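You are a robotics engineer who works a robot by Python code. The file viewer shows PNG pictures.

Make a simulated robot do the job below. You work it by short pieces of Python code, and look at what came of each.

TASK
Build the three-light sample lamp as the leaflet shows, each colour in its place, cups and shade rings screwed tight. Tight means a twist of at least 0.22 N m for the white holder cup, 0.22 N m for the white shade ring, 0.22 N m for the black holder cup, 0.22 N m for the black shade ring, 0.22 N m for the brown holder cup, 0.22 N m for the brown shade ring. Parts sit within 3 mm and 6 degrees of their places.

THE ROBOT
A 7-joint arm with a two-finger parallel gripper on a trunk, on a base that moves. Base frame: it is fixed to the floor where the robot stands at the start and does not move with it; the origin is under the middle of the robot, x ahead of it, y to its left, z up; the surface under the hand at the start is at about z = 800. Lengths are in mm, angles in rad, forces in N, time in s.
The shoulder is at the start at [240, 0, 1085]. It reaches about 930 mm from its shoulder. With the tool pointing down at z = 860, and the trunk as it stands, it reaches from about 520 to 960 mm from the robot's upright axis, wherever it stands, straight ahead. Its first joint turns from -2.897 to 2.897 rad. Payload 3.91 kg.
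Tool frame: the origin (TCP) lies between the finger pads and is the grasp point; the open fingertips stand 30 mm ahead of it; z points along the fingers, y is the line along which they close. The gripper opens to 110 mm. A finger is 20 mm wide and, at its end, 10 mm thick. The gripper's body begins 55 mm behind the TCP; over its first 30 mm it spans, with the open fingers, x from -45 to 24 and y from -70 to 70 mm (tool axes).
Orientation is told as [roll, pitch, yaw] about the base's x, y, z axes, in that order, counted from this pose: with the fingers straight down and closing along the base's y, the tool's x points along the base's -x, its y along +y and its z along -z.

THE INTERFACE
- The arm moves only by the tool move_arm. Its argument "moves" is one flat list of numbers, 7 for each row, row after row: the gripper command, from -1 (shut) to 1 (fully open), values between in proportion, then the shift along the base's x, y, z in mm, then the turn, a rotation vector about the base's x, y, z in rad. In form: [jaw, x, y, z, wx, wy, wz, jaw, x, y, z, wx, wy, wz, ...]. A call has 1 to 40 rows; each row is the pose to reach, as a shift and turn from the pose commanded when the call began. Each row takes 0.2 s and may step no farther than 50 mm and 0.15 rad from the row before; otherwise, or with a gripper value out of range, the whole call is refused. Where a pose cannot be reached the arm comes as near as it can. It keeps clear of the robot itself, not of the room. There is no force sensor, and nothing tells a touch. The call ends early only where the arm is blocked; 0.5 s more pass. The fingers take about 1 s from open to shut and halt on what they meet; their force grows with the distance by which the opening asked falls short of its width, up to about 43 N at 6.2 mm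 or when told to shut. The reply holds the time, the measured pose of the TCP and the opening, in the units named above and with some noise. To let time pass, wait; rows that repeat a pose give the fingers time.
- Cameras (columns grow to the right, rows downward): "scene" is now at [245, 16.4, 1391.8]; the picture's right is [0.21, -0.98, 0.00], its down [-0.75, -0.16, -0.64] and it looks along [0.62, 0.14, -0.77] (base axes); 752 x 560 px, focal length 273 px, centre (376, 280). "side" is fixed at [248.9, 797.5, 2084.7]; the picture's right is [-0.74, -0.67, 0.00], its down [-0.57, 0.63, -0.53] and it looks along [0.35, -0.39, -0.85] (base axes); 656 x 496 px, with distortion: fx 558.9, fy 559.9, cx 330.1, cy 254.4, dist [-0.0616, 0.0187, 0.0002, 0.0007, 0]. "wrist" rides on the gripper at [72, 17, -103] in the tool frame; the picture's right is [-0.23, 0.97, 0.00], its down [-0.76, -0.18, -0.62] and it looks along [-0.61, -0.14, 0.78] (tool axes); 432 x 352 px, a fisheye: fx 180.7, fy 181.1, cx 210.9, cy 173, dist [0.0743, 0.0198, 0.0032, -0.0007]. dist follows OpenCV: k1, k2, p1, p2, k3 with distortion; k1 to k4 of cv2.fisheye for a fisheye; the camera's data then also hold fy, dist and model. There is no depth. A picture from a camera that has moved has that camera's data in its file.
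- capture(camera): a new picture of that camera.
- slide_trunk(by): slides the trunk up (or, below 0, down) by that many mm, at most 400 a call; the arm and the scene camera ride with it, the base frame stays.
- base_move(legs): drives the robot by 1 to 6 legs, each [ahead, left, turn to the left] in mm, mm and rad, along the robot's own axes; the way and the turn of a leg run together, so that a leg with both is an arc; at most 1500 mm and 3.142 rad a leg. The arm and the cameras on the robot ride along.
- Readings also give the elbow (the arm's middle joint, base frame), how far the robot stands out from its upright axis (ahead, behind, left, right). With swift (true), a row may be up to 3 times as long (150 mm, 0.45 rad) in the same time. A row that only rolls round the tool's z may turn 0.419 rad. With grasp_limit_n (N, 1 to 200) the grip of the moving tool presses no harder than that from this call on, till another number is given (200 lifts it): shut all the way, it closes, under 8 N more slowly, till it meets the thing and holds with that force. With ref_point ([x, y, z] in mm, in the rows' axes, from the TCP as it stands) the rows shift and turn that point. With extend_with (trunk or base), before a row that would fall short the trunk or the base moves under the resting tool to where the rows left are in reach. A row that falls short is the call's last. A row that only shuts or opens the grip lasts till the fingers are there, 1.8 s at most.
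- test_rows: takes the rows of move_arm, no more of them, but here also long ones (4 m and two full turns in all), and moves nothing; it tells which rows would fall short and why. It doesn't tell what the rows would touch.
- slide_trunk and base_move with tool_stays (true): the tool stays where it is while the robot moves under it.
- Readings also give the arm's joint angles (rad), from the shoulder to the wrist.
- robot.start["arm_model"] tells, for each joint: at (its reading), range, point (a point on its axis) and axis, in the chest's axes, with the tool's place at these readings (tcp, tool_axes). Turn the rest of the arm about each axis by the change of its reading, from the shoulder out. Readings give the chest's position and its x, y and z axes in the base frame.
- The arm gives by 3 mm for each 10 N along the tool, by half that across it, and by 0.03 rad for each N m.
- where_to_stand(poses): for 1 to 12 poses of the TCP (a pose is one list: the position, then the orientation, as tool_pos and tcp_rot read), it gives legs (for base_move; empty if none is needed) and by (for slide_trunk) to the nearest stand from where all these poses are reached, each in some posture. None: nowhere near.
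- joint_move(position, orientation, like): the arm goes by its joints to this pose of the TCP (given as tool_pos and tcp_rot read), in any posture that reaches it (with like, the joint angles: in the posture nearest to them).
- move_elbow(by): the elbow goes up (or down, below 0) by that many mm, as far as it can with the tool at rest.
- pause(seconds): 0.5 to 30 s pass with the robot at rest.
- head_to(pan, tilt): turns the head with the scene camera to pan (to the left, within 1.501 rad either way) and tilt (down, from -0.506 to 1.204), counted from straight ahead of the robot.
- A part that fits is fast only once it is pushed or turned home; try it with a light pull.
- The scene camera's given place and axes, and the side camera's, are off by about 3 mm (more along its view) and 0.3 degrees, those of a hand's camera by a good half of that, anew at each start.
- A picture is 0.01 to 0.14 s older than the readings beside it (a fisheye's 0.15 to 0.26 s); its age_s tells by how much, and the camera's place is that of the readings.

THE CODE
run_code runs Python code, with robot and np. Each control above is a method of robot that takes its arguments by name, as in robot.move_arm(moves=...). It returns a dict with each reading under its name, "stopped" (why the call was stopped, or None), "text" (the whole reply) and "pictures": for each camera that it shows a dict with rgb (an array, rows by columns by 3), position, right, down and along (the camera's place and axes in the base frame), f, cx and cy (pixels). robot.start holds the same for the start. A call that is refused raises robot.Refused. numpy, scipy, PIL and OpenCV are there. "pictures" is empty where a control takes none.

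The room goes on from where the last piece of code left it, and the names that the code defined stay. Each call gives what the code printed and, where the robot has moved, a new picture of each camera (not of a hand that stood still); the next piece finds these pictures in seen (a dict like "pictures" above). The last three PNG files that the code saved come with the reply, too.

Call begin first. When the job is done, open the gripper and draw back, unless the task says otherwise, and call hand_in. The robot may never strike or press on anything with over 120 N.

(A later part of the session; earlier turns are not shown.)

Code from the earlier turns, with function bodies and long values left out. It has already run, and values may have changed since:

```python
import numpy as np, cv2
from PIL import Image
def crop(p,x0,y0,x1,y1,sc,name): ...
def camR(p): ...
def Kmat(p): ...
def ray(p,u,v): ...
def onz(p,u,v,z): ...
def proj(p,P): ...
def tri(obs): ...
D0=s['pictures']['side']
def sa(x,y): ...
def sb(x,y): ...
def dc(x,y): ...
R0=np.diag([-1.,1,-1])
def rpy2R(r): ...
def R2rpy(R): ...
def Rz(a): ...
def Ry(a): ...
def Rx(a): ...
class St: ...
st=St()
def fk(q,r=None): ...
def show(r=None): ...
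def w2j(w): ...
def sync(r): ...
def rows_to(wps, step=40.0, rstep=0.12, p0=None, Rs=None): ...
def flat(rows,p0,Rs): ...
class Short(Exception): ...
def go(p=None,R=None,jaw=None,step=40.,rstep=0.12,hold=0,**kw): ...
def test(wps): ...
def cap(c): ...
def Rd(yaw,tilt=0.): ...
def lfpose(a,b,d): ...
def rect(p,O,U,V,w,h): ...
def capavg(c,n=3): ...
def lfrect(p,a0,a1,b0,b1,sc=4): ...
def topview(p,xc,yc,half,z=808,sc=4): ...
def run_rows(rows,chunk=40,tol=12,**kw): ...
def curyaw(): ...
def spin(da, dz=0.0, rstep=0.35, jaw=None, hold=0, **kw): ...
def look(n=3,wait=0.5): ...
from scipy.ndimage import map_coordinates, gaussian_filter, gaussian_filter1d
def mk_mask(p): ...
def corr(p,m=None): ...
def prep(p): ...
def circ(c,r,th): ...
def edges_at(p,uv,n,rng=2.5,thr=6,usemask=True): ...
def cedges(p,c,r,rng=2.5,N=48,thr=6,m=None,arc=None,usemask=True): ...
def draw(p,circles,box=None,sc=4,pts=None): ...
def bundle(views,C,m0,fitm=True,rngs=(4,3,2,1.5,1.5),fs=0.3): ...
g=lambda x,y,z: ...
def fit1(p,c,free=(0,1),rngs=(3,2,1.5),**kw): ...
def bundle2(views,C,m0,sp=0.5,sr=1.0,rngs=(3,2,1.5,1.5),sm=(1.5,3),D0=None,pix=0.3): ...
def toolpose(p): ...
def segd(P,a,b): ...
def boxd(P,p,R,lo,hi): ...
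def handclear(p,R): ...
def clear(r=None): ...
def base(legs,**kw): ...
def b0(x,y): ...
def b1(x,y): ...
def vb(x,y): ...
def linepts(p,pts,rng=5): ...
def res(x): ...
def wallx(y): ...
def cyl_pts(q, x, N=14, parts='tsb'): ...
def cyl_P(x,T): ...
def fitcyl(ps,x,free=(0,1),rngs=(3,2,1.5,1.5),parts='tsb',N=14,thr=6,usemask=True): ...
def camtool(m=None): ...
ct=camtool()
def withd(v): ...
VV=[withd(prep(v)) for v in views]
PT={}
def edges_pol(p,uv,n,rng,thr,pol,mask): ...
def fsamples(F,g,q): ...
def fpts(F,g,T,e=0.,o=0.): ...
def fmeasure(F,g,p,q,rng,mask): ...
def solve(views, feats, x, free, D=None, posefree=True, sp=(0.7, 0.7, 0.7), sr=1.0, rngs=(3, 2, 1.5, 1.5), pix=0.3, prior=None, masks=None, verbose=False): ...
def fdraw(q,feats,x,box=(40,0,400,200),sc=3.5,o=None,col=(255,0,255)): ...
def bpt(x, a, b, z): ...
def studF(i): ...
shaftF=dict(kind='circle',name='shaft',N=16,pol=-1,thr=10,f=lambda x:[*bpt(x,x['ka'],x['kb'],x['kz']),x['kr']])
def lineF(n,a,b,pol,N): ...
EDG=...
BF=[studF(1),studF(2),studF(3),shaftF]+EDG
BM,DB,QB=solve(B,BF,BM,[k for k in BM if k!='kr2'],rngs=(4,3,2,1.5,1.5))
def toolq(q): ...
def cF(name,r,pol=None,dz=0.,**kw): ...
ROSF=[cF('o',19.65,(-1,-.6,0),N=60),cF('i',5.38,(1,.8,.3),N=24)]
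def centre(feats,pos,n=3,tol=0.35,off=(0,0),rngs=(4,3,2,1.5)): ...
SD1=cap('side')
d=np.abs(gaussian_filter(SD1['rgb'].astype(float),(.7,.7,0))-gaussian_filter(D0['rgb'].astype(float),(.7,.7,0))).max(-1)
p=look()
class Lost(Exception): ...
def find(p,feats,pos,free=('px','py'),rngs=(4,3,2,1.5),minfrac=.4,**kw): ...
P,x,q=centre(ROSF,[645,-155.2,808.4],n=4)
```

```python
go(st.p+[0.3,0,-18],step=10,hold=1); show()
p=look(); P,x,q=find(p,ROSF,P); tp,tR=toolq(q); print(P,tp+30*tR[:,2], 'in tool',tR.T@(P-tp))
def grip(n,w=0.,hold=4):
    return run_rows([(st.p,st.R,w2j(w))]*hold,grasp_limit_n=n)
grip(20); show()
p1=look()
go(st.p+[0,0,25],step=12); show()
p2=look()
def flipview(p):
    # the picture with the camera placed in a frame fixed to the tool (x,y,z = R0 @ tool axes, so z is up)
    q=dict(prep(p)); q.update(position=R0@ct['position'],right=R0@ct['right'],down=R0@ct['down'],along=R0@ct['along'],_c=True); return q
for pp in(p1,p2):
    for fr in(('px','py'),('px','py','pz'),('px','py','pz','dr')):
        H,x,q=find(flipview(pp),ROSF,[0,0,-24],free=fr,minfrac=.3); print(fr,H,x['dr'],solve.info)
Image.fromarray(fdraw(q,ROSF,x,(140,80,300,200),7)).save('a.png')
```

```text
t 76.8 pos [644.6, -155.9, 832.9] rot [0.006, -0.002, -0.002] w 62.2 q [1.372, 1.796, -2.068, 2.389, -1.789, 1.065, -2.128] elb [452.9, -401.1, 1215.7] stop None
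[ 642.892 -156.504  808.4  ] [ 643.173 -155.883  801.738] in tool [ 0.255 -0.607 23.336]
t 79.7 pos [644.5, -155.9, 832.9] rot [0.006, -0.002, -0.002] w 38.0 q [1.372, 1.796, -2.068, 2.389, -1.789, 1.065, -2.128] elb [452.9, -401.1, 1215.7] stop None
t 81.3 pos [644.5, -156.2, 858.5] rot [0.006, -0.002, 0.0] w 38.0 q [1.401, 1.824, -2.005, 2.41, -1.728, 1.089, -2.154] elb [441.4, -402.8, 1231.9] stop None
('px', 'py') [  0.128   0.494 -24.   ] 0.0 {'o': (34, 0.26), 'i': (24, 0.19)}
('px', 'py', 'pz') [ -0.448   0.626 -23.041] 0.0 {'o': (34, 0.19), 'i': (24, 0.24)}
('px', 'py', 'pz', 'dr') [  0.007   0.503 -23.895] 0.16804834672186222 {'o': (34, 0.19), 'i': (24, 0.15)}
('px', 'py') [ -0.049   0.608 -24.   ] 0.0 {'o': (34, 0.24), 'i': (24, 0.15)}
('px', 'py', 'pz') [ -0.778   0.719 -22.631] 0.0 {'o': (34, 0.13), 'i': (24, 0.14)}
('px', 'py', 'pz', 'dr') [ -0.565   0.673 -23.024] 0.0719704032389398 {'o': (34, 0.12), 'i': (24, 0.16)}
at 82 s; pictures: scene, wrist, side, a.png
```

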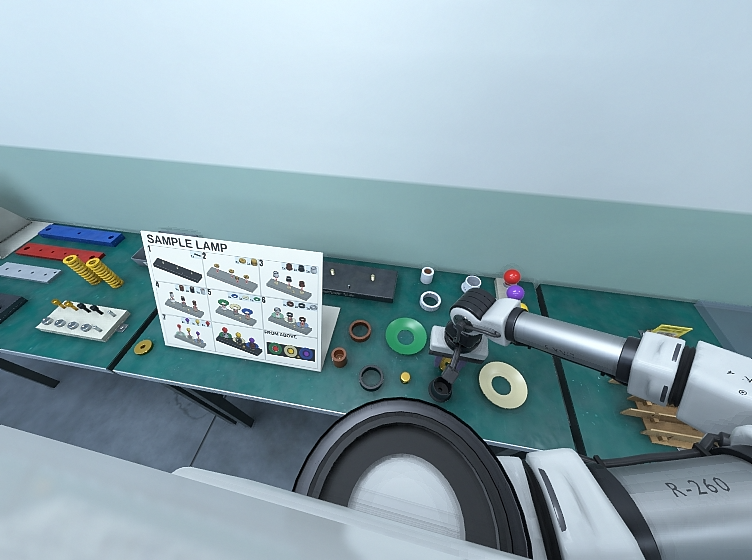

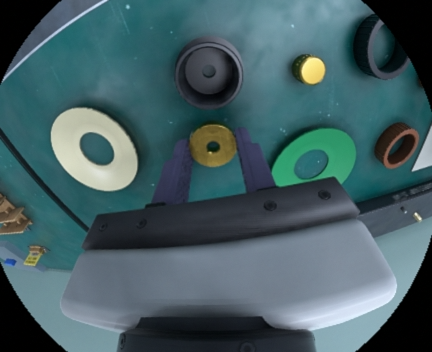

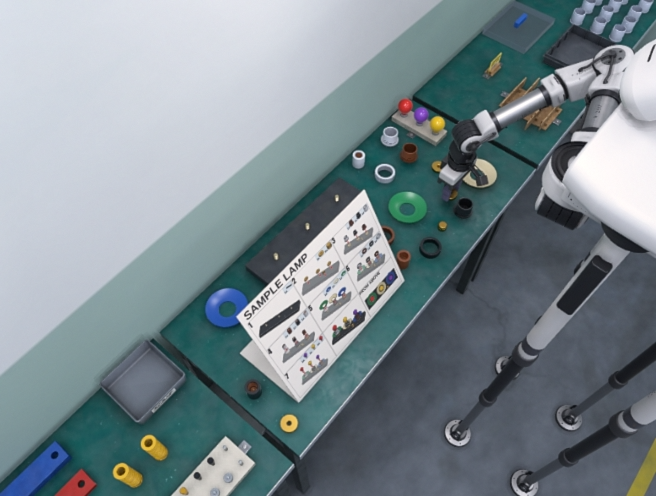

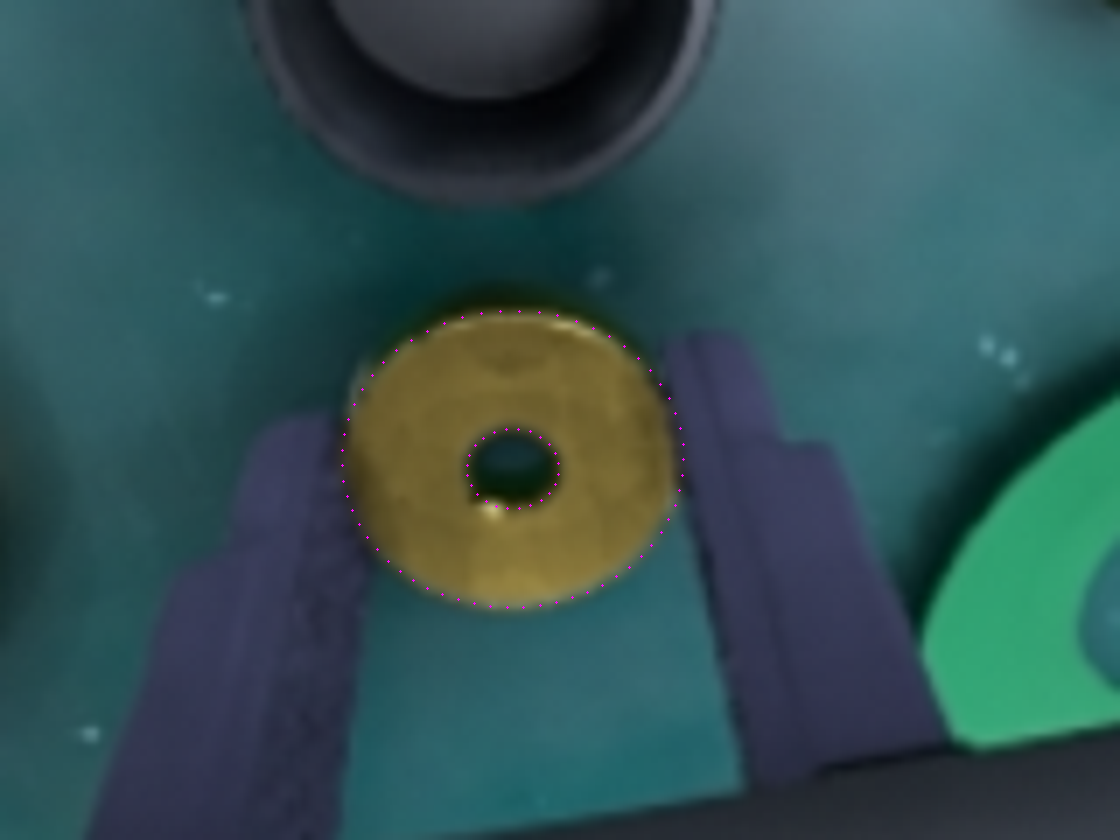

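```python
def hullmask(q,mask,cyls,grow=2):
    m=mask.copy(); th=np.arange(24)*np.pi/12
    for (cx,cy,z0,z1,r0,r1) in cyls:
        uv=proj(q,np.vstack([circ([cx,cy,z0],r0,th),circ([cx,cy,z1],r1,th)]))
        h=cv2.convexHull(np.round(uv).astype(np.int32)); cv2.fillConvexPoly(m,h,0)
        if grow: cv2.polylines(m,[h],True,0,2*grow-1)
    return m
HELD=dict(H=None,cyl=[])   # H: reference point in the flip frame; cyl: [(z0,z1,r0,r1)] relative to it
WORLD=dict(feats=BF,occ=[])
def locate(p,rngs=(3.5,2.5,1.5,1.5)):
    prep(p); m=p['mask']
    if HELD['H'] is not None:
        H=HELD['H']; m=hullmask(flipview(p),m,[(H[0],H[1],H[2]+a,H[2]+b,r0,r1) for a,b,r0,r1 in HELD['cyl']])
    q0=corr(p); mo=hullmask(q0,m,WORLD['occ'],3)
    x,D,q=solve([p],WORLD['feats'],BM,[],rngs=rngs,masks=[mo],sp=(.9,.9,.9)); locate.D=D[0]; locate.sd=solve.sd
    return q[0]
def heldworld(q,dz=0.):
    tp,tR=toolq(q); return tp+tR@(R0@(HELD['H']+[0,0,dz]))
def stud(i): return bpt(BM,(2-i)*BM['sp'],0,BM['zs'])
def align(target,dz,n=5,tol=0.2,gain=0.9,verbose=True):
    for i in range(n+1):
        p=look(); q=locate(p); W=heldworld(q,dz); e=np.array(target)[:2]-W[:2]
        if verbose: print('held',W,'err',e,'rpy',R2rpy(toolq(q)[1])*1e3,'D',locate.D[:3],'sd',locate.sd[:3], (solve.info if i==0 else ''))
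        if np.linalg.norm(e)<tol or i==n: break
        go(st.p+np.r_[e*gain,0],hold=1)
    return q,W,e
HELD.update(H=np.array([-.3,.62,-23.5]),cyl=[(0,-8,20,20)])
go([660,-140,930]); go([860,50,930]); show(); print(clear())
T=stud(3); go([T[0]+1,T[1],T[2]+31.5+14],hold=1); show(); print(clear())
q,W,e=align(T,-8,n=4)
Image.fromarray(fdraw(q,BF,BM,(60,0,432,200))).save('a.png')
```

```text
t 84.5 pos [859.7, 50.8, 929.2] rot [-0.002, 0.0, -0.001] w 38.0 q [0.618, 1.761, -1.787, 1.726, -1.412, 1.33, -2.077] elb [660.6, -240.8, 1216.1] stop None
{'upper': 324, 'fore': 119, 'hand': (64, 43), 'elbwall': 249}
t 85.4 pos [869.7, 73.1, 887.5] rot [0.0, 0.0, -0.001] w 38.0 q [0.536, 1.695, -1.845, 1.649, -1.464, 1.288, -2.063] elb [676.1, -214.2, 1191.7] stop None
{'upper': 303, 'fore': 106, 'hand': (63, 32), 'elbwall': 232}
held [868.239  74.7   855.978] err [1.527 0.059] rpy [ 1.597  1.977 -0.766] D [ 0.005  0.329 -1.457] sd [0.153 0.166 0.135] {'s2': (42, 0.14), 'shaft': (16, 0.15), 'front': (38, 0.1), 'back': (38, 0.12), 'right': (18, 0.24)}
held [869.698  74.942 855.395] err [ 0.067 -0.183] rpy [-0.687 -0.1   -1.738] D [ 0.802  0.848 -0.627] sd [0.152 0.165 0.136]
at 87 s; pictures: scene, wrist, side, a.png
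```

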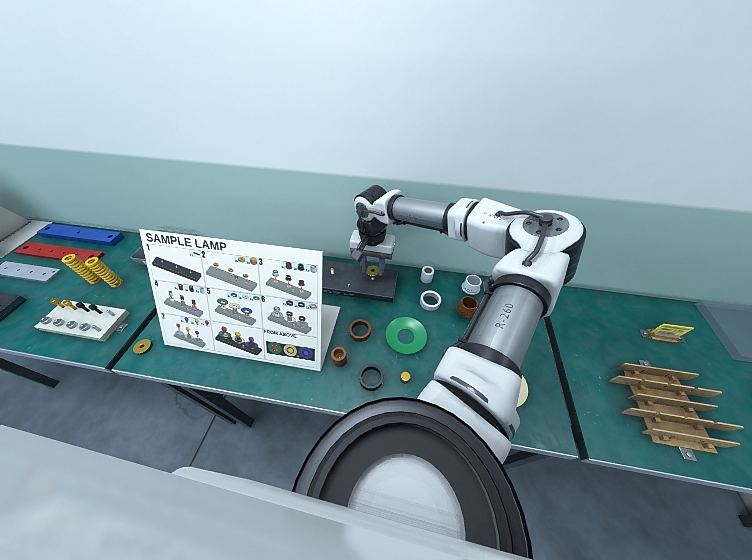

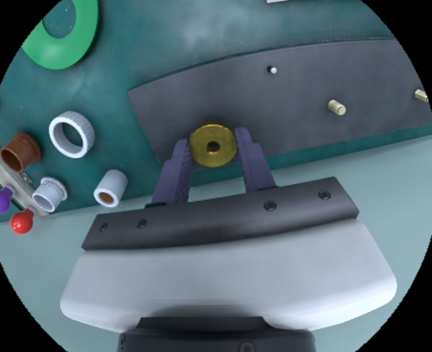

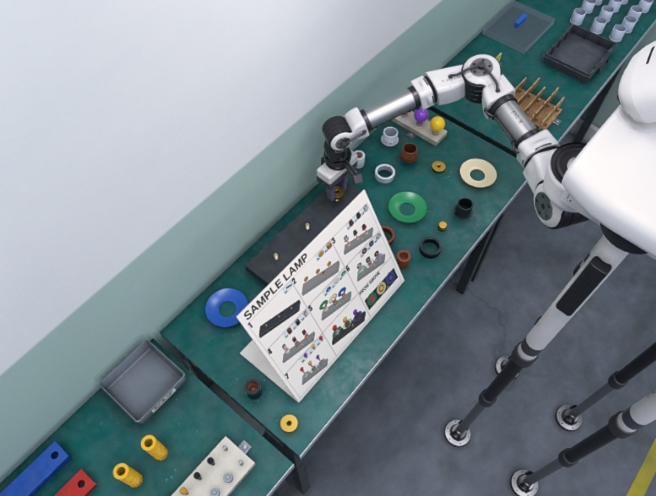

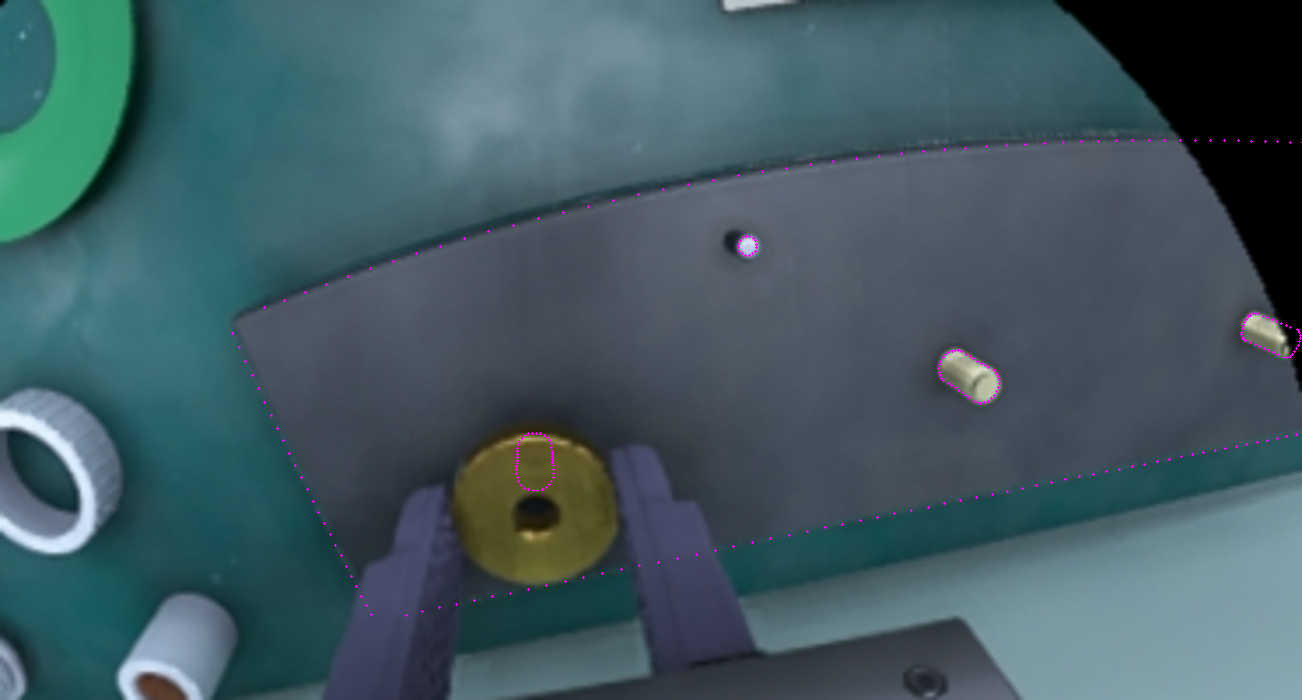

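```python
def state(feats,dz,free=('px','py'),minfrac=.2):
    p=look(); q=locate(p); W=heldworld(q,dz)
    try: H,x,_=find(flipview(p),feats,HELD['H'],free=free,minfrac=minfrac,rngs=(2.5,1.5,1.5)); dH=H-HELD['H']
    except Lost: dH=None
    tp,tR=toolq(q)
    print('held',W,'lag',tp-st.p,'dH',dH,'rpy',np.round(R2rpy(tR)*1e3,1),'w',p['w'])
    return q,W
def zoom(q,box=(150,90,280,190),sc=4):
    x0,y0,x1,y1=box; return np.array(Image.fromarray(q['rgb'][y0:y1,x0:x1]).resize((int((x1-x0)*sc),int((y1-y0)*sc)),Image.BICUBIC))
def sheet(ims,name='a.png',cols=3):
    ims=list(ims)
    while len(ims)%cols and len(ims)>cols: ims.append(np.zeros_like(ims[0]))
    Image.fromarray(np.vstack([np.hstack(ims[i:i+cols]) for i in range(0,len(ims),cols)])).save(name)
go(st.p+[0,0,844.7-W[2]],step=6,hold=1)
q,W,e=align(T,-8,n=3); ims=[zoom(q,sc=3.3)]
q,W=state(ROSF,-8)
for k in range(2):
    go(st.p+[0,0,-2.2],hold=1); q,W=state(ROSF,-8); ims.append(zoom(q,sc=3.3))
sheet(ims)
```

```text
held [869.759  75.241 844.904] err [ 0.007 -0.481] rpy [ 0.923  1.711 -1.647] D [-0.195 -0.477  0.738] sd [0.142 0.155 0.124] {'s2': (42, 0.2), 'shaft': (16, 0.2), 'front': (37, 0.11), 'back': (42, 0.15), 'right': (18, 0.17)}
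held [869.769  75.194 844.937] err [-0.003 -0.434] rpy [ 0.906  1.651 -1.562] D [-0.195 -0.528  0.766] sd [0.142 0.156 0.123] 
held [869.774  75.182 844.945] err [-0.008 -0.422] rpy [ 0.835  1.718 -1.586] D [-0.181 -0.529  0.778] sd [0.142 0.156 0.122] 
held [869.069  74.508 844.782] err [0.697 0.251] rpy [ 3.564  0.345 -1.003] D [-2.18  -1.012 -0.439] sd [0.141 0.156 0.123] 
held [869.071  74.505 844.804] lag [-2.758  0.161 -1.133] dH [-0.114 -0.023  0.   ] rpy [ 3.6  0.3 -0.9] w 38.0
held [869.07   74.559 842.608] lag [-2.76   0.243 -1.128] dH [-0.181 -0.023  0.   ] rpy [ 2.7  0.2 -1.5] w 38.0
held [869.117  74.549 840.007] lag [-2.702  0.273 -1.528] dH [-0.174 -0.175  0.   ] rpy [ 1.5  0.5 -1.2] w 38.0
at 94 s; pictures: scene, wrist, side, a.png
```

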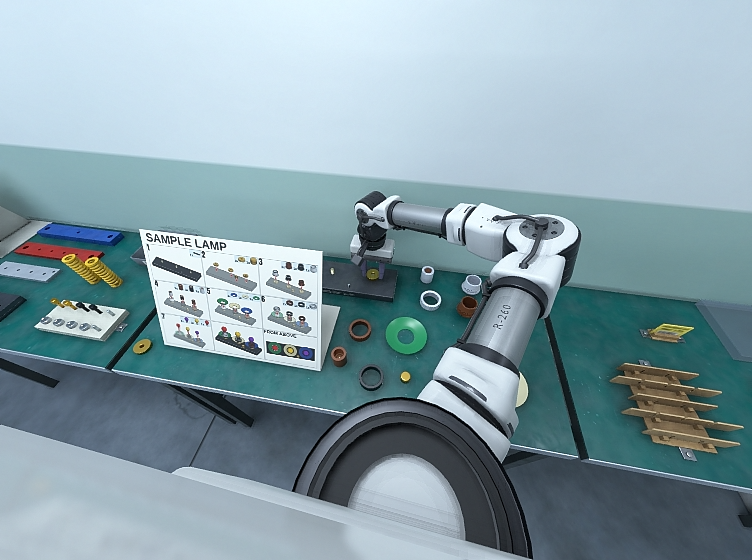

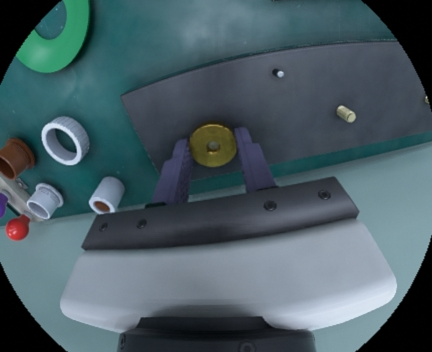

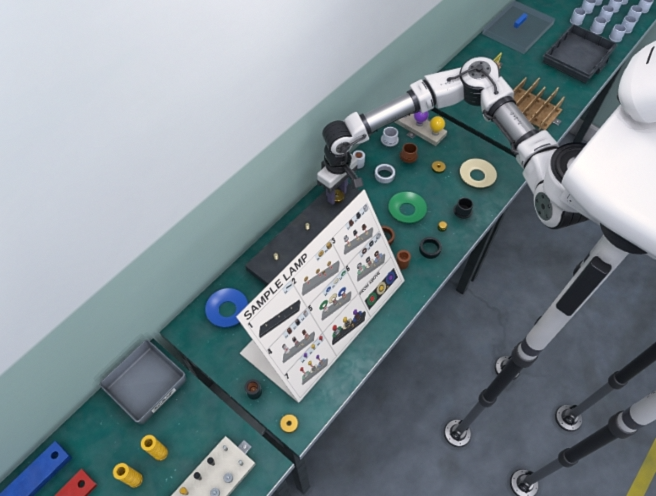

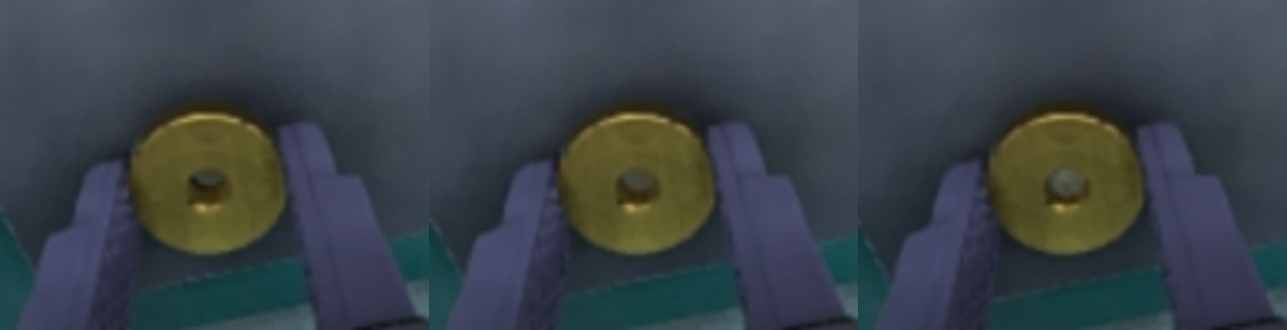

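```python
ims=[]
for dz in(-6,-6,-3.2):
    go(st.p+[0,0,dz],step=3,hold=1); q,W=state(ROSF,-8); ims.append(zoom(q,sc=3.3))
sheet(ims)
```

```text
held [869.512  74.618 834.724] lag [-2.218  0.258 -0.814] dH [-0.037 -0.199  0.   ] rpy [ 4.1  3.4 -0.9] w 38.0
held [869.362  74.495 828.719] lag [-2.469  0.161 -0.818] dH [-0.089 -0.283  0.   ] rpy [ 3.3  0.2 -0.7] w 38.0
held [869.612  74.697 828.588] lag [-2.252  0.409  2.252] dH [-0.109 -0.107  0.   ] rpy [ 1.9 -0.9 -1.1] w 38.0
at 98 s; pictures: scene, wrist, side, a.png
```

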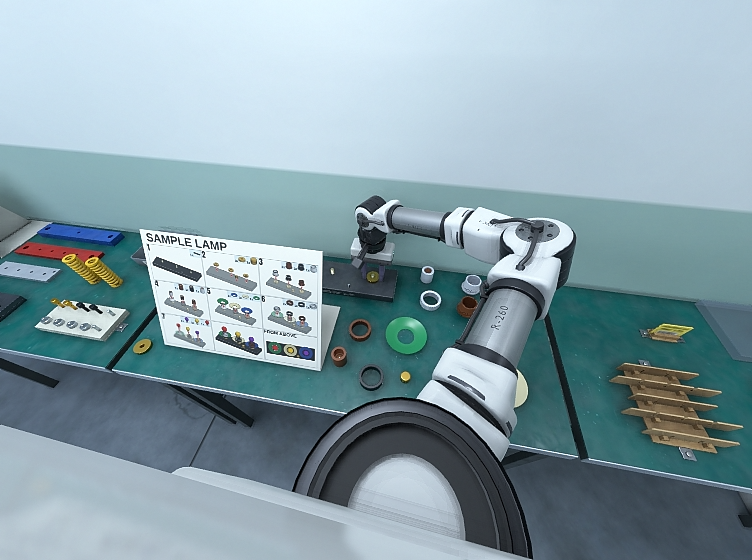

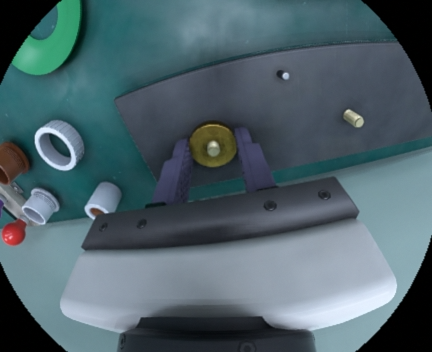

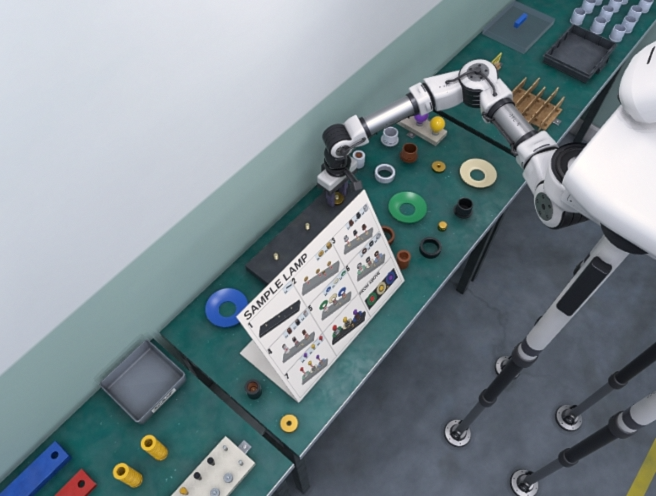

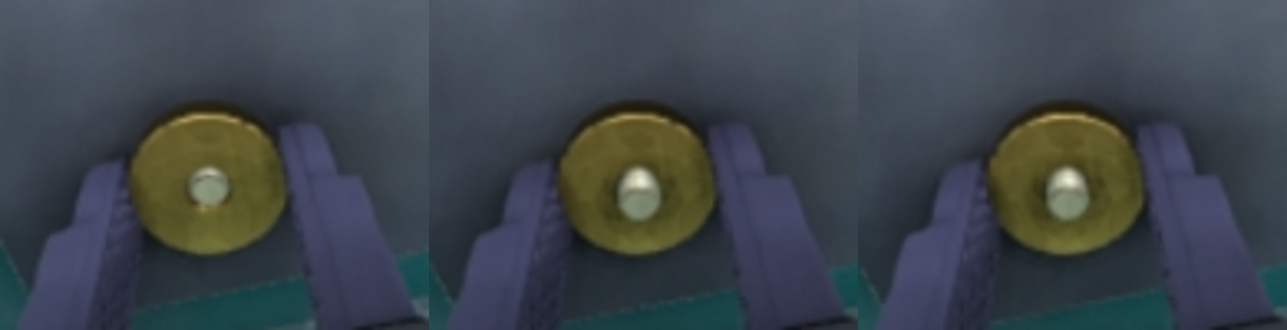

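```python
ims=[]
for dz in(-2,-2):
    go(st.p+[0,0,dz],step=3,hold=1); q,W=state(ROSF,-8); ims.append(zoom(q,(175,110,255,180),sc=6))
sheet(ims)
# thickness of the loose rosette and bench height, from earlier oblique views
x=dict(px=735.25,py=-232.7,z0=800.5,r=20.)
F=[dict(kind='circle',name='b',arc=(-1.,1.),N=16,thr=3,pol=(-.5,.5,1),f=lambda x:[x['px'],x['py'],x['z0'],x['r']])]
print(solve([VV[i] for i in(1,3,8,9)],F,x,['z0'],posefree=False,rngs=(1.5,1.5))[0],solve.info)
F2=F+[dict(kind='circle',f=lambda x:[x['px'],x['py'],808.4,19.7])]
sheet([fdraw(VV[i],F2,x,tuple(int(v) for v in np.r_[proj(VV[i],[735,-232,805])-22,proj(VV[i],[735,-232,805]).astype(int)+22]),9)[:380,:380] for i in(1,8,9)],'b.png')
```

```text
held [869.623  74.725 828.525] lag [-2.214  0.434  4.189] dH [-0.103 -0.112  0.   ] rpy [ 2.  -0.  -1.4] w 38.0
held [869.666  74.72  828.506] lag [-2.244  0.443  6.171] dH [-0.064 -0.175  0.   ] rpy [ 1.5 -2.3 -1.4] w 38.0
{'px': 735.25, 'py': -232.7, 'z0': np.float64(800.1616604359945), 'r': 20.0} {'b': (64, 0.15)}
at 100 s; pictures: scene, wrist, side, a.png, b.png
```

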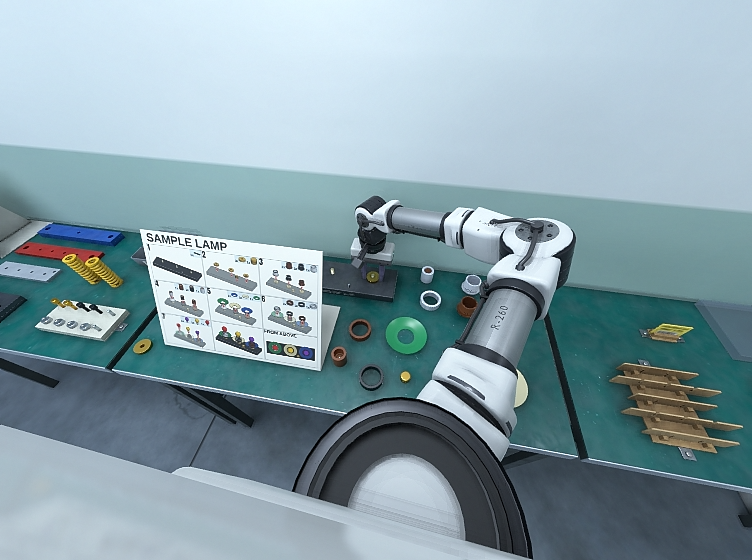

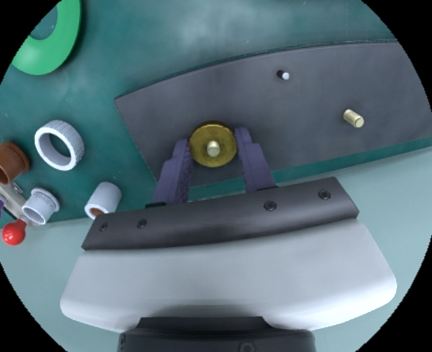

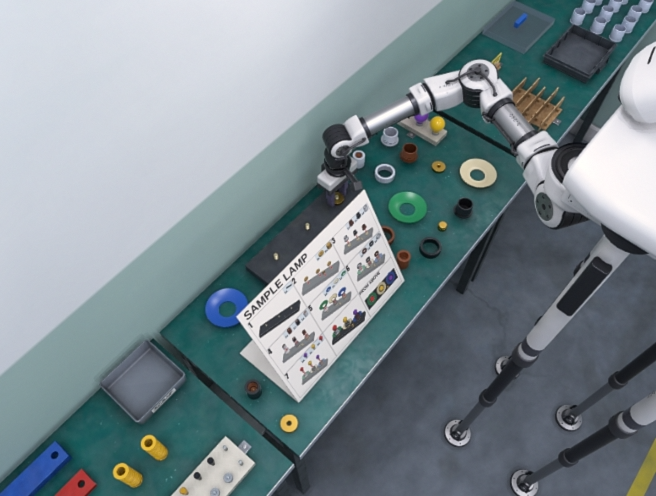

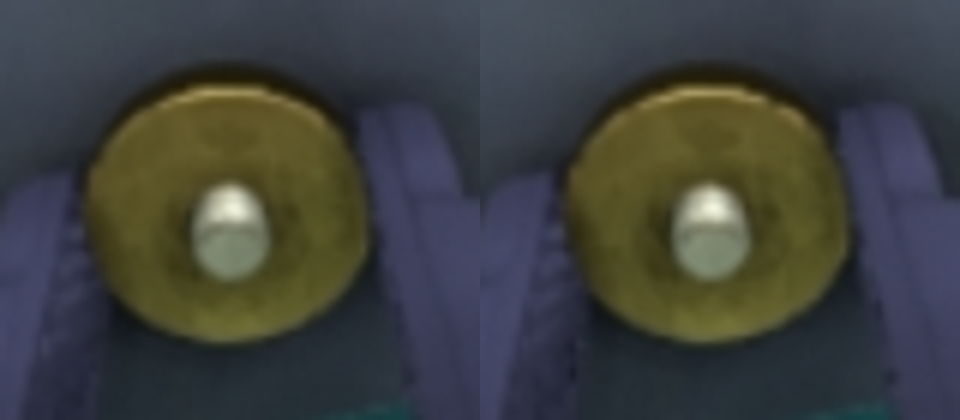

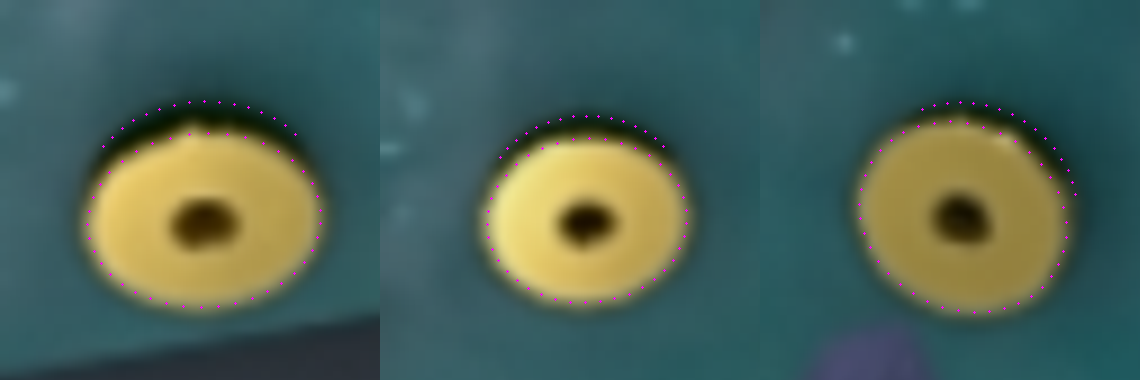

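```python
show()
go(st.p+[0,0,6.5],step=3,hold=1); q,W=state(ROSF,-8); show()
run_rows([(st.p,st.R,w2j(60))]*3); show()
HELD['H']=None
R1=[look()]
go(st.p+[0,0,40],step=20); R1.append(look())
go([790,40,915],Rd(0)); R1.append(look()); print(clear())
go([800,-40,900],Rd(0.5)); R1.append(look()); print(clear())
sheet([zoom(R1[0],sc=4),zoom(R1[1],(150,60,280,160),sc=4)]); crop(R1[2],150,80,400,220,5,'b.png'); crop(R1[3],150,60,400,220,5,'c.png')
```

```text
t 99.5 pos [871.1, 73.9, 860.9] rot [0.002, -0.001, 0.0] w 38.0 q [0.522, 1.653, -1.881, 1.627, -1.501, 1.255, -2.065] elb [676.3, -209.1, 1172.6] stop None
held [869.634  74.712 828.482] lag [-2.276  0.415 -0.353] dH [-0.052 -0.165  0.   ] rpy [ 2.1 -2.3 -1.3] w 38.0
t 100.9 pos [871.1, 73.9, 860.9] rot [0.002, -0.001, 0.0] w 38.0 q [0.522, 1.656, -1.88, 1.628, -1.499, 1.255, -2.063] elb [679.6, -211.7, 1174.4] stop None
t 102.1 pos [871.2, 74.1, 858.8] rot [0.002, -0.001, 0.0] w 59.9 q [0.522, 1.655, -1.881, 1.63, -1.501, 1.255, -2.063] elb [679.6, -211.7, 1174.4] stop None
{'upper': 342, 'fore': 77, 'hand': (54, 116), 'elbwall': 274}
{'upper': 355, 'fore': 149, 'hand': (133, 102), 'elbwall': 317}
at 107 s; pictures: scene, wrist, side, a.png, b.png, c.png
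```

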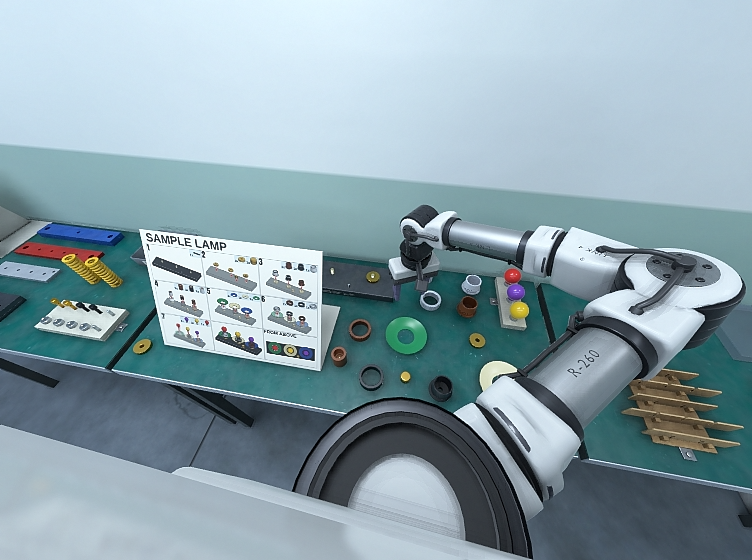

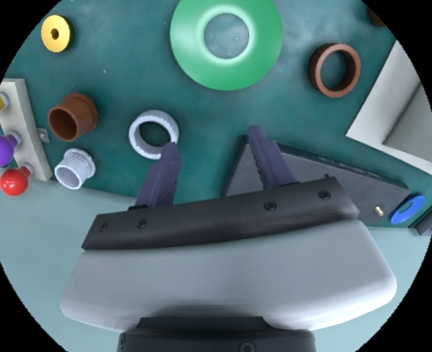

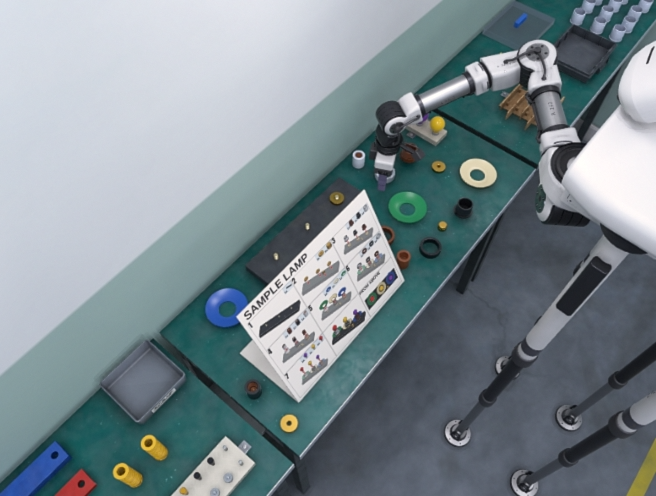

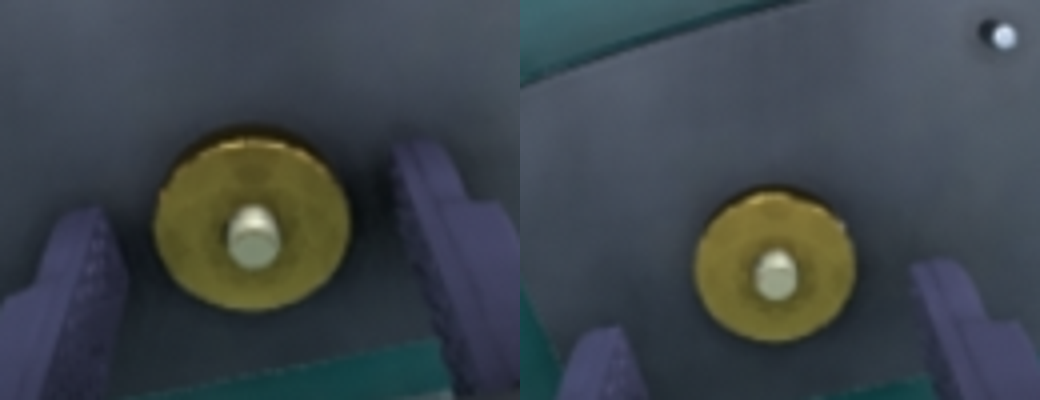

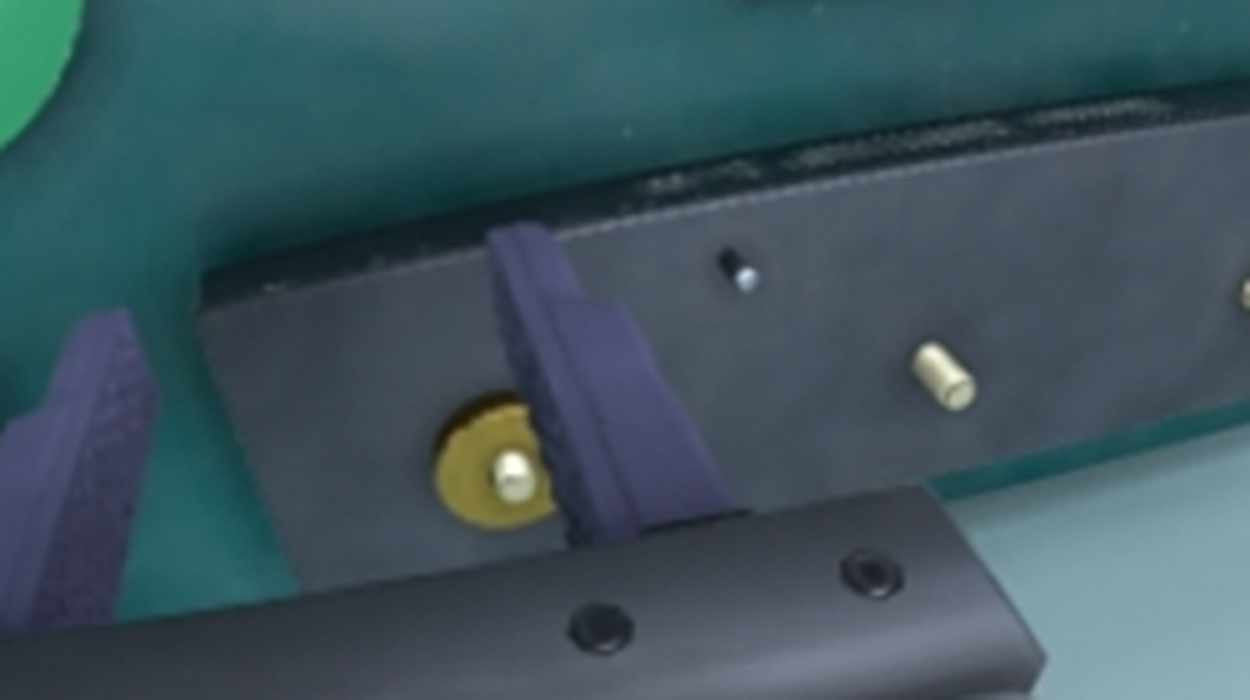

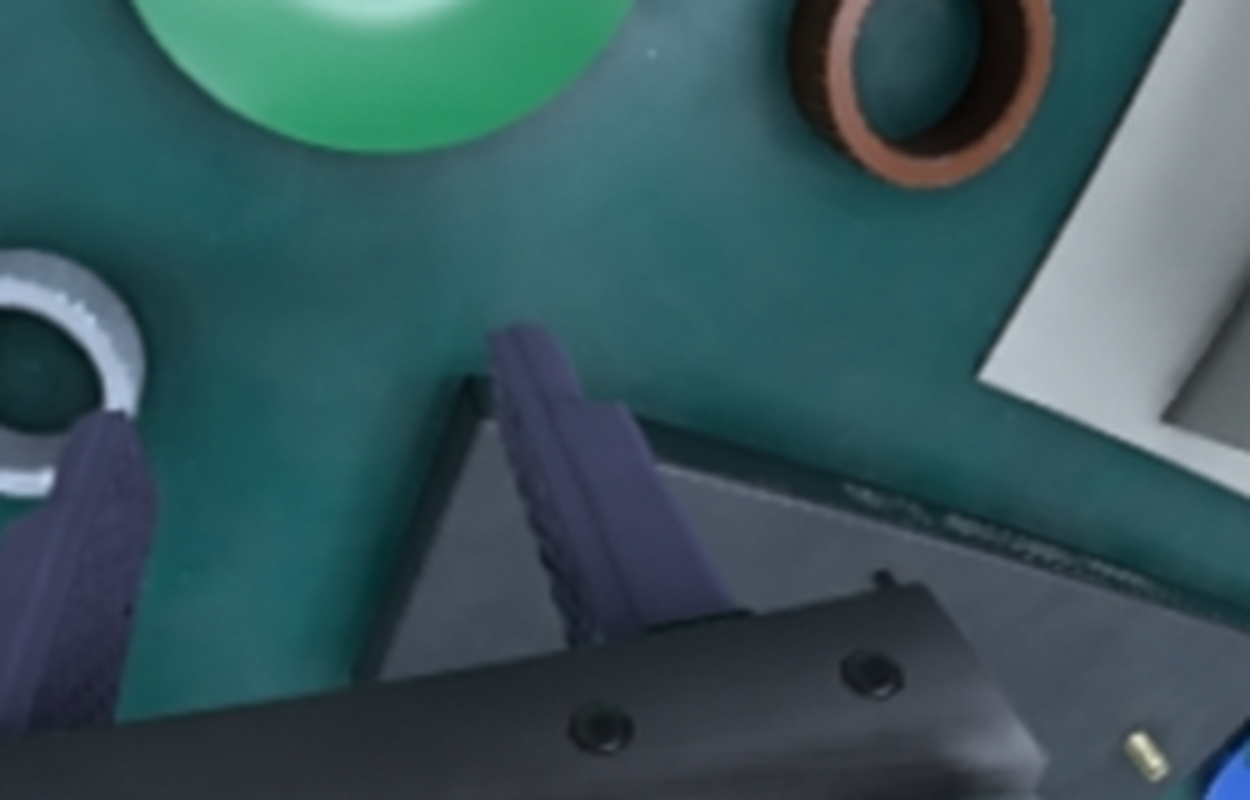

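```python
x=dict(BM,px=869.7,py=74.7,pz=835.,dr=0.,zt=843.,zr=827.)
st3=dict(kind='cyl',name='s3',parts='t',pol=(-.3,-.5,-1),thr=10,f=lambda x:[*bpt(x,-x['sp'],0,x['zt']),x['rs'],x['pz']])
st3b=dict(kind='circle',name='s3b',arc=(-1.2,1.2),N=10,pol=(-.3,-.5,-1),thr=10,f=lambda x:[*bpt(x,-x['sp'],0,x['zs2']),x['rs']])
rb=dict(kind='circle',name='rb',arc=(-.9,.9),N=16,thr=3,pol=(0,.5,1),f=lambda x:[x['px'],x['py'],x['zr'],20])
x['zs2']=835.
fe=[studF(1),studF(2),shaftF]+EDG+[ROSF[0],st3,st3b,rb]
x,D_,Q_=solve(R1[:3],fe,x,['px','py','pz','dr','zt','zs2','zr'],sp=(.9,.9,.9))
print({k:round(float(x[k]),2) for k in['px','py','pz','dr','zt','zs2','zr']},solve.info,solve.sd[:7],D_)
print([toolq(q)[0] for q in Q_],[p['tp'] for p in R1])
sheet([fdraw(Q_[0],fe,x,(180,110,250,180),6),fdraw(Q_[1],fe,x,(180,90,250,160),6),fdraw(Q_[2],fe,x,(220,135,290,205),6)])
```

```text
{'px': 869.88, 'py': 74.44, 'pz': 836.11, 'dr': 0.23, 'zt': 842.58, 'zs2': 836.29, 'zr': 828.3} {'s2': (126, 0.17), 'shaft': (48, 0.16), 'front': (119, 0.14), 'back': (110, 0.14), 'right': (50, 0.21), 'o': (148, 0.13), 's3': (35, 0.12), 's3b': (25, 0.39), 'rb': (40, 0.1), 's1': (42, 0.26), 'left': (5, 0.37)} [0.178 0.058 0.32  0.053 0.156 0.242 0.456] [[-0.196 -0.071 -0.25   0.656 -0.338  0.473]
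 [ 0.137  0.042 -0.795  0.092 -0.048  0.363]
 [ 1.491  0.974 -1.482 -1.085  0.739  1.476]]
[array([869.852,  74.101, 859.166]), array([869.177,  73.033, 898.668]), array([788.166,  39.449, 914.727])] [array([871.3,  74.2, 858.8]), array([870.6,  73.2, 899.5]), array([787.8,  40.1, 915.2]), array([798.2, -39.6, 901.1])]
at 107 s; pictures: a.png
```

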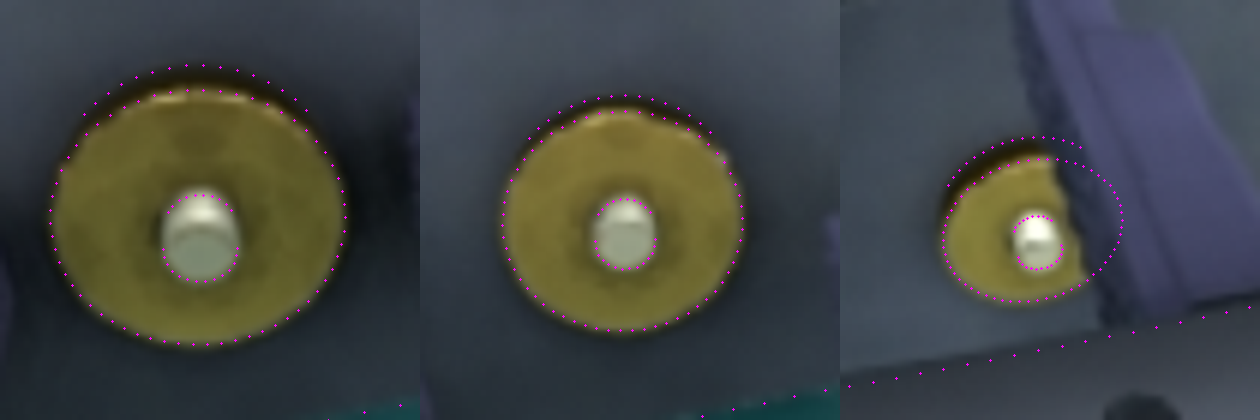

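```python
def rosocc(i): c=stud(i); return (c[0],c[1],828,843,20,20)
WORLD['feats']=[studF(1),studF(2),shaftF]+EDG; WORLD['occ']=[rosocc(3)]
go([868,137,905],Rd(0),jaw=w2j(30)); print(clear())
go([868,137,863],step=15,hold=1); print(clear())
for k in range(6):
    q=locate(look()); tp,tR=toolq(q); print('tip z',round(tp[2]-30,2),'lag',tp-st.p,st.last['tool_pos'])
    if tp[2]-st.p[2]>1.5: break
    go(st.p+[0,0,-1.8],hold=1)
go(st.p+[0,0,45],step=20); show()
```

```text
{'upper': 268, 'fore': 80, 'hand': (42, 32), 'elbwall': 212}
{'upper': 260, 'fore': 72, 'hand': (63, 32), 'elbwall': 209}
tip z 832.78 lag [-2.41  -1.202 -0.219] [866.8, 136.5, 862.8]
tip z 830.76 lag [-2.457 -1.216 -0.437] [866.7, 136.6, 861.3]
tip z 828.72 lag [-1.469 -1.067 -0.676] [868.1, 136.7, 858.9]
tip z 827.44 lag [-1.563 -1.081 -0.162] [867.3, 136.2, 858.3]
tip z 827.34 lag [-1.521 -0.753  1.538] [867.3, 136.5, 858.2]
t 115.9 pos [867.5, 137.4, 901.6] rot [0.001, 0.001, -0.001] w 30.2 q [0.396, 1.698, -1.822, 1.583, -1.442, 1.319, -1.991] elb [693.4, -169.7, 1191.8] stop None
at 116 s; pictures: scene, wrist, side
```

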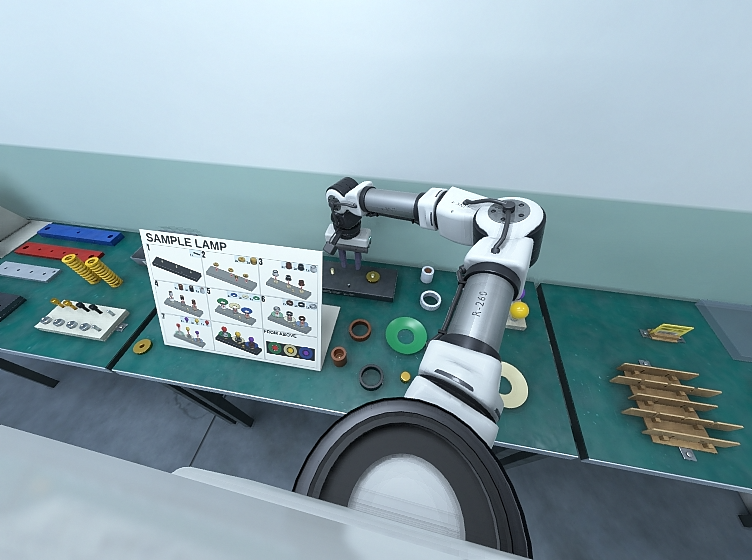

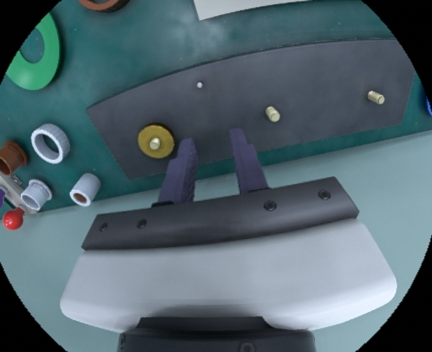

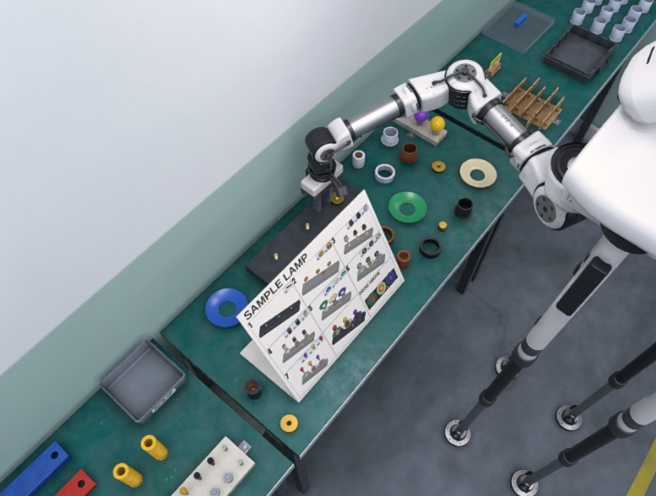

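```python
def nudge(e,up=4.):
    t=st.p+np.r_[e[:2],0]
    return run_rows([(t+[0,0,up],st.R,st.jaw),(t+[0,0,up],st.R,st.jaw),(t,st.R,st.jaw),(t,st.R,st.jaw)])
def align(target,dz,n=5,tol=0.25,gain=0.85,verbose=True,up=4.):
    for i in range(n+1):
        p=look(); q=locate(p); W=heldworld(q,dz); e=np.array(target)[:2]-W[:2]
        if verbose: print(' held',W,'err',e,'rpy',np.round(R2rpy(toolq(q)[1])*1e3,1),'sd',locate.sd[:3], (solve.info if i==0 else ''))
        if np.linalg.norm(e)<tol or i==n: break
        nudge(e*gain,up)
    return q,W,e
def pick(feats,pos,ztip,force,hover=12,tol=.7,lift=25,rngs=(4,3,2,1.5)):
    go([pos[0]+1,pos[1],pos[2]+hover+30],step=25,hold=1)
    P,x,q=centre(feats,pos,n=2,tol=tol,off=(0,0),rngs=rngs)
    go([st.p[0],st.p[1],ztip+30.5],step=10,hold=1)
    p=look(); P,x,q=find(p,feats,P,minfrac=.25); tp,tR=toolq(q); h=R0@tR.T@(P-tp); print('before grip',h,'tip',tp[2]-30,st.last['tool_pos'][2]-30)
    if abs(h[0])>2.5 or abs(h[1])>3: raise Lost('off centre')
    grip(force); show()
    go(st.p+[0,0,lift],step=12)
    p=look()
    for fr in(('px','py','pz'),('px','py')):
        H,x,q=find(flipview(p),feats,[h[0],.6,h[2]],free=fr,minfrac=.2); print(fr,H,solve.info)
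    return H,x,q
go([860,50,930]); go([735,-233,930],jaw=w2j(62)); show()
H,x,q=pick(ROSF,PT['ros2'][:3],802,20)
sheet([fdraw(q,ROSF,x,(160,100,270,190),5)])
```

```text
t 118.9 pos [736.3, -231.0, 930.3] rot [0.002, -0.001, 0.003] w 62.2 q [1.429, 1.822, -1.777, 2.087, -1.445, 1.267, -2.534] elb [431.6, -402.6, 1240.1] stop None
part [ 736.169 -233.931  808.457] tip [ 734.169 -232.449  821.147] err [  1.999  -1.482 -12.69 ] {'o': (60, 0.39), 'i': (24, 0.15)}
part [ 735.652 -233.403  808.457] tip [ 735.39  -233.867  820.74 ] err [  0.262   0.463 -12.283] {'o': (60, 0.29), 'i': (24, 0.13)}
before grip [ -0.633   0.762 -23.667] tip 802.1217776171784 800.8
t 125.6 pos [738.4, -234.2, 830.9] rot [0.001, -0.001, 0.002] w 38.1 q [1.363, 1.689, -1.972, 2.025, -1.639, 1.157, -2.494] elb [454.5, -405.7, 1180.8] stop None
('px', 'py', 'pz') [ -2.1     0.795 -21.148] {'o': (33, 0.16), 'i': (24, 0.37)}
('px', 'py') [ -0.662   0.759 -23.667] {'o': (35, 0.34), 'i': (24, 0.32)}
at 127 s; pictures: scene, wrist, side, a.png
```

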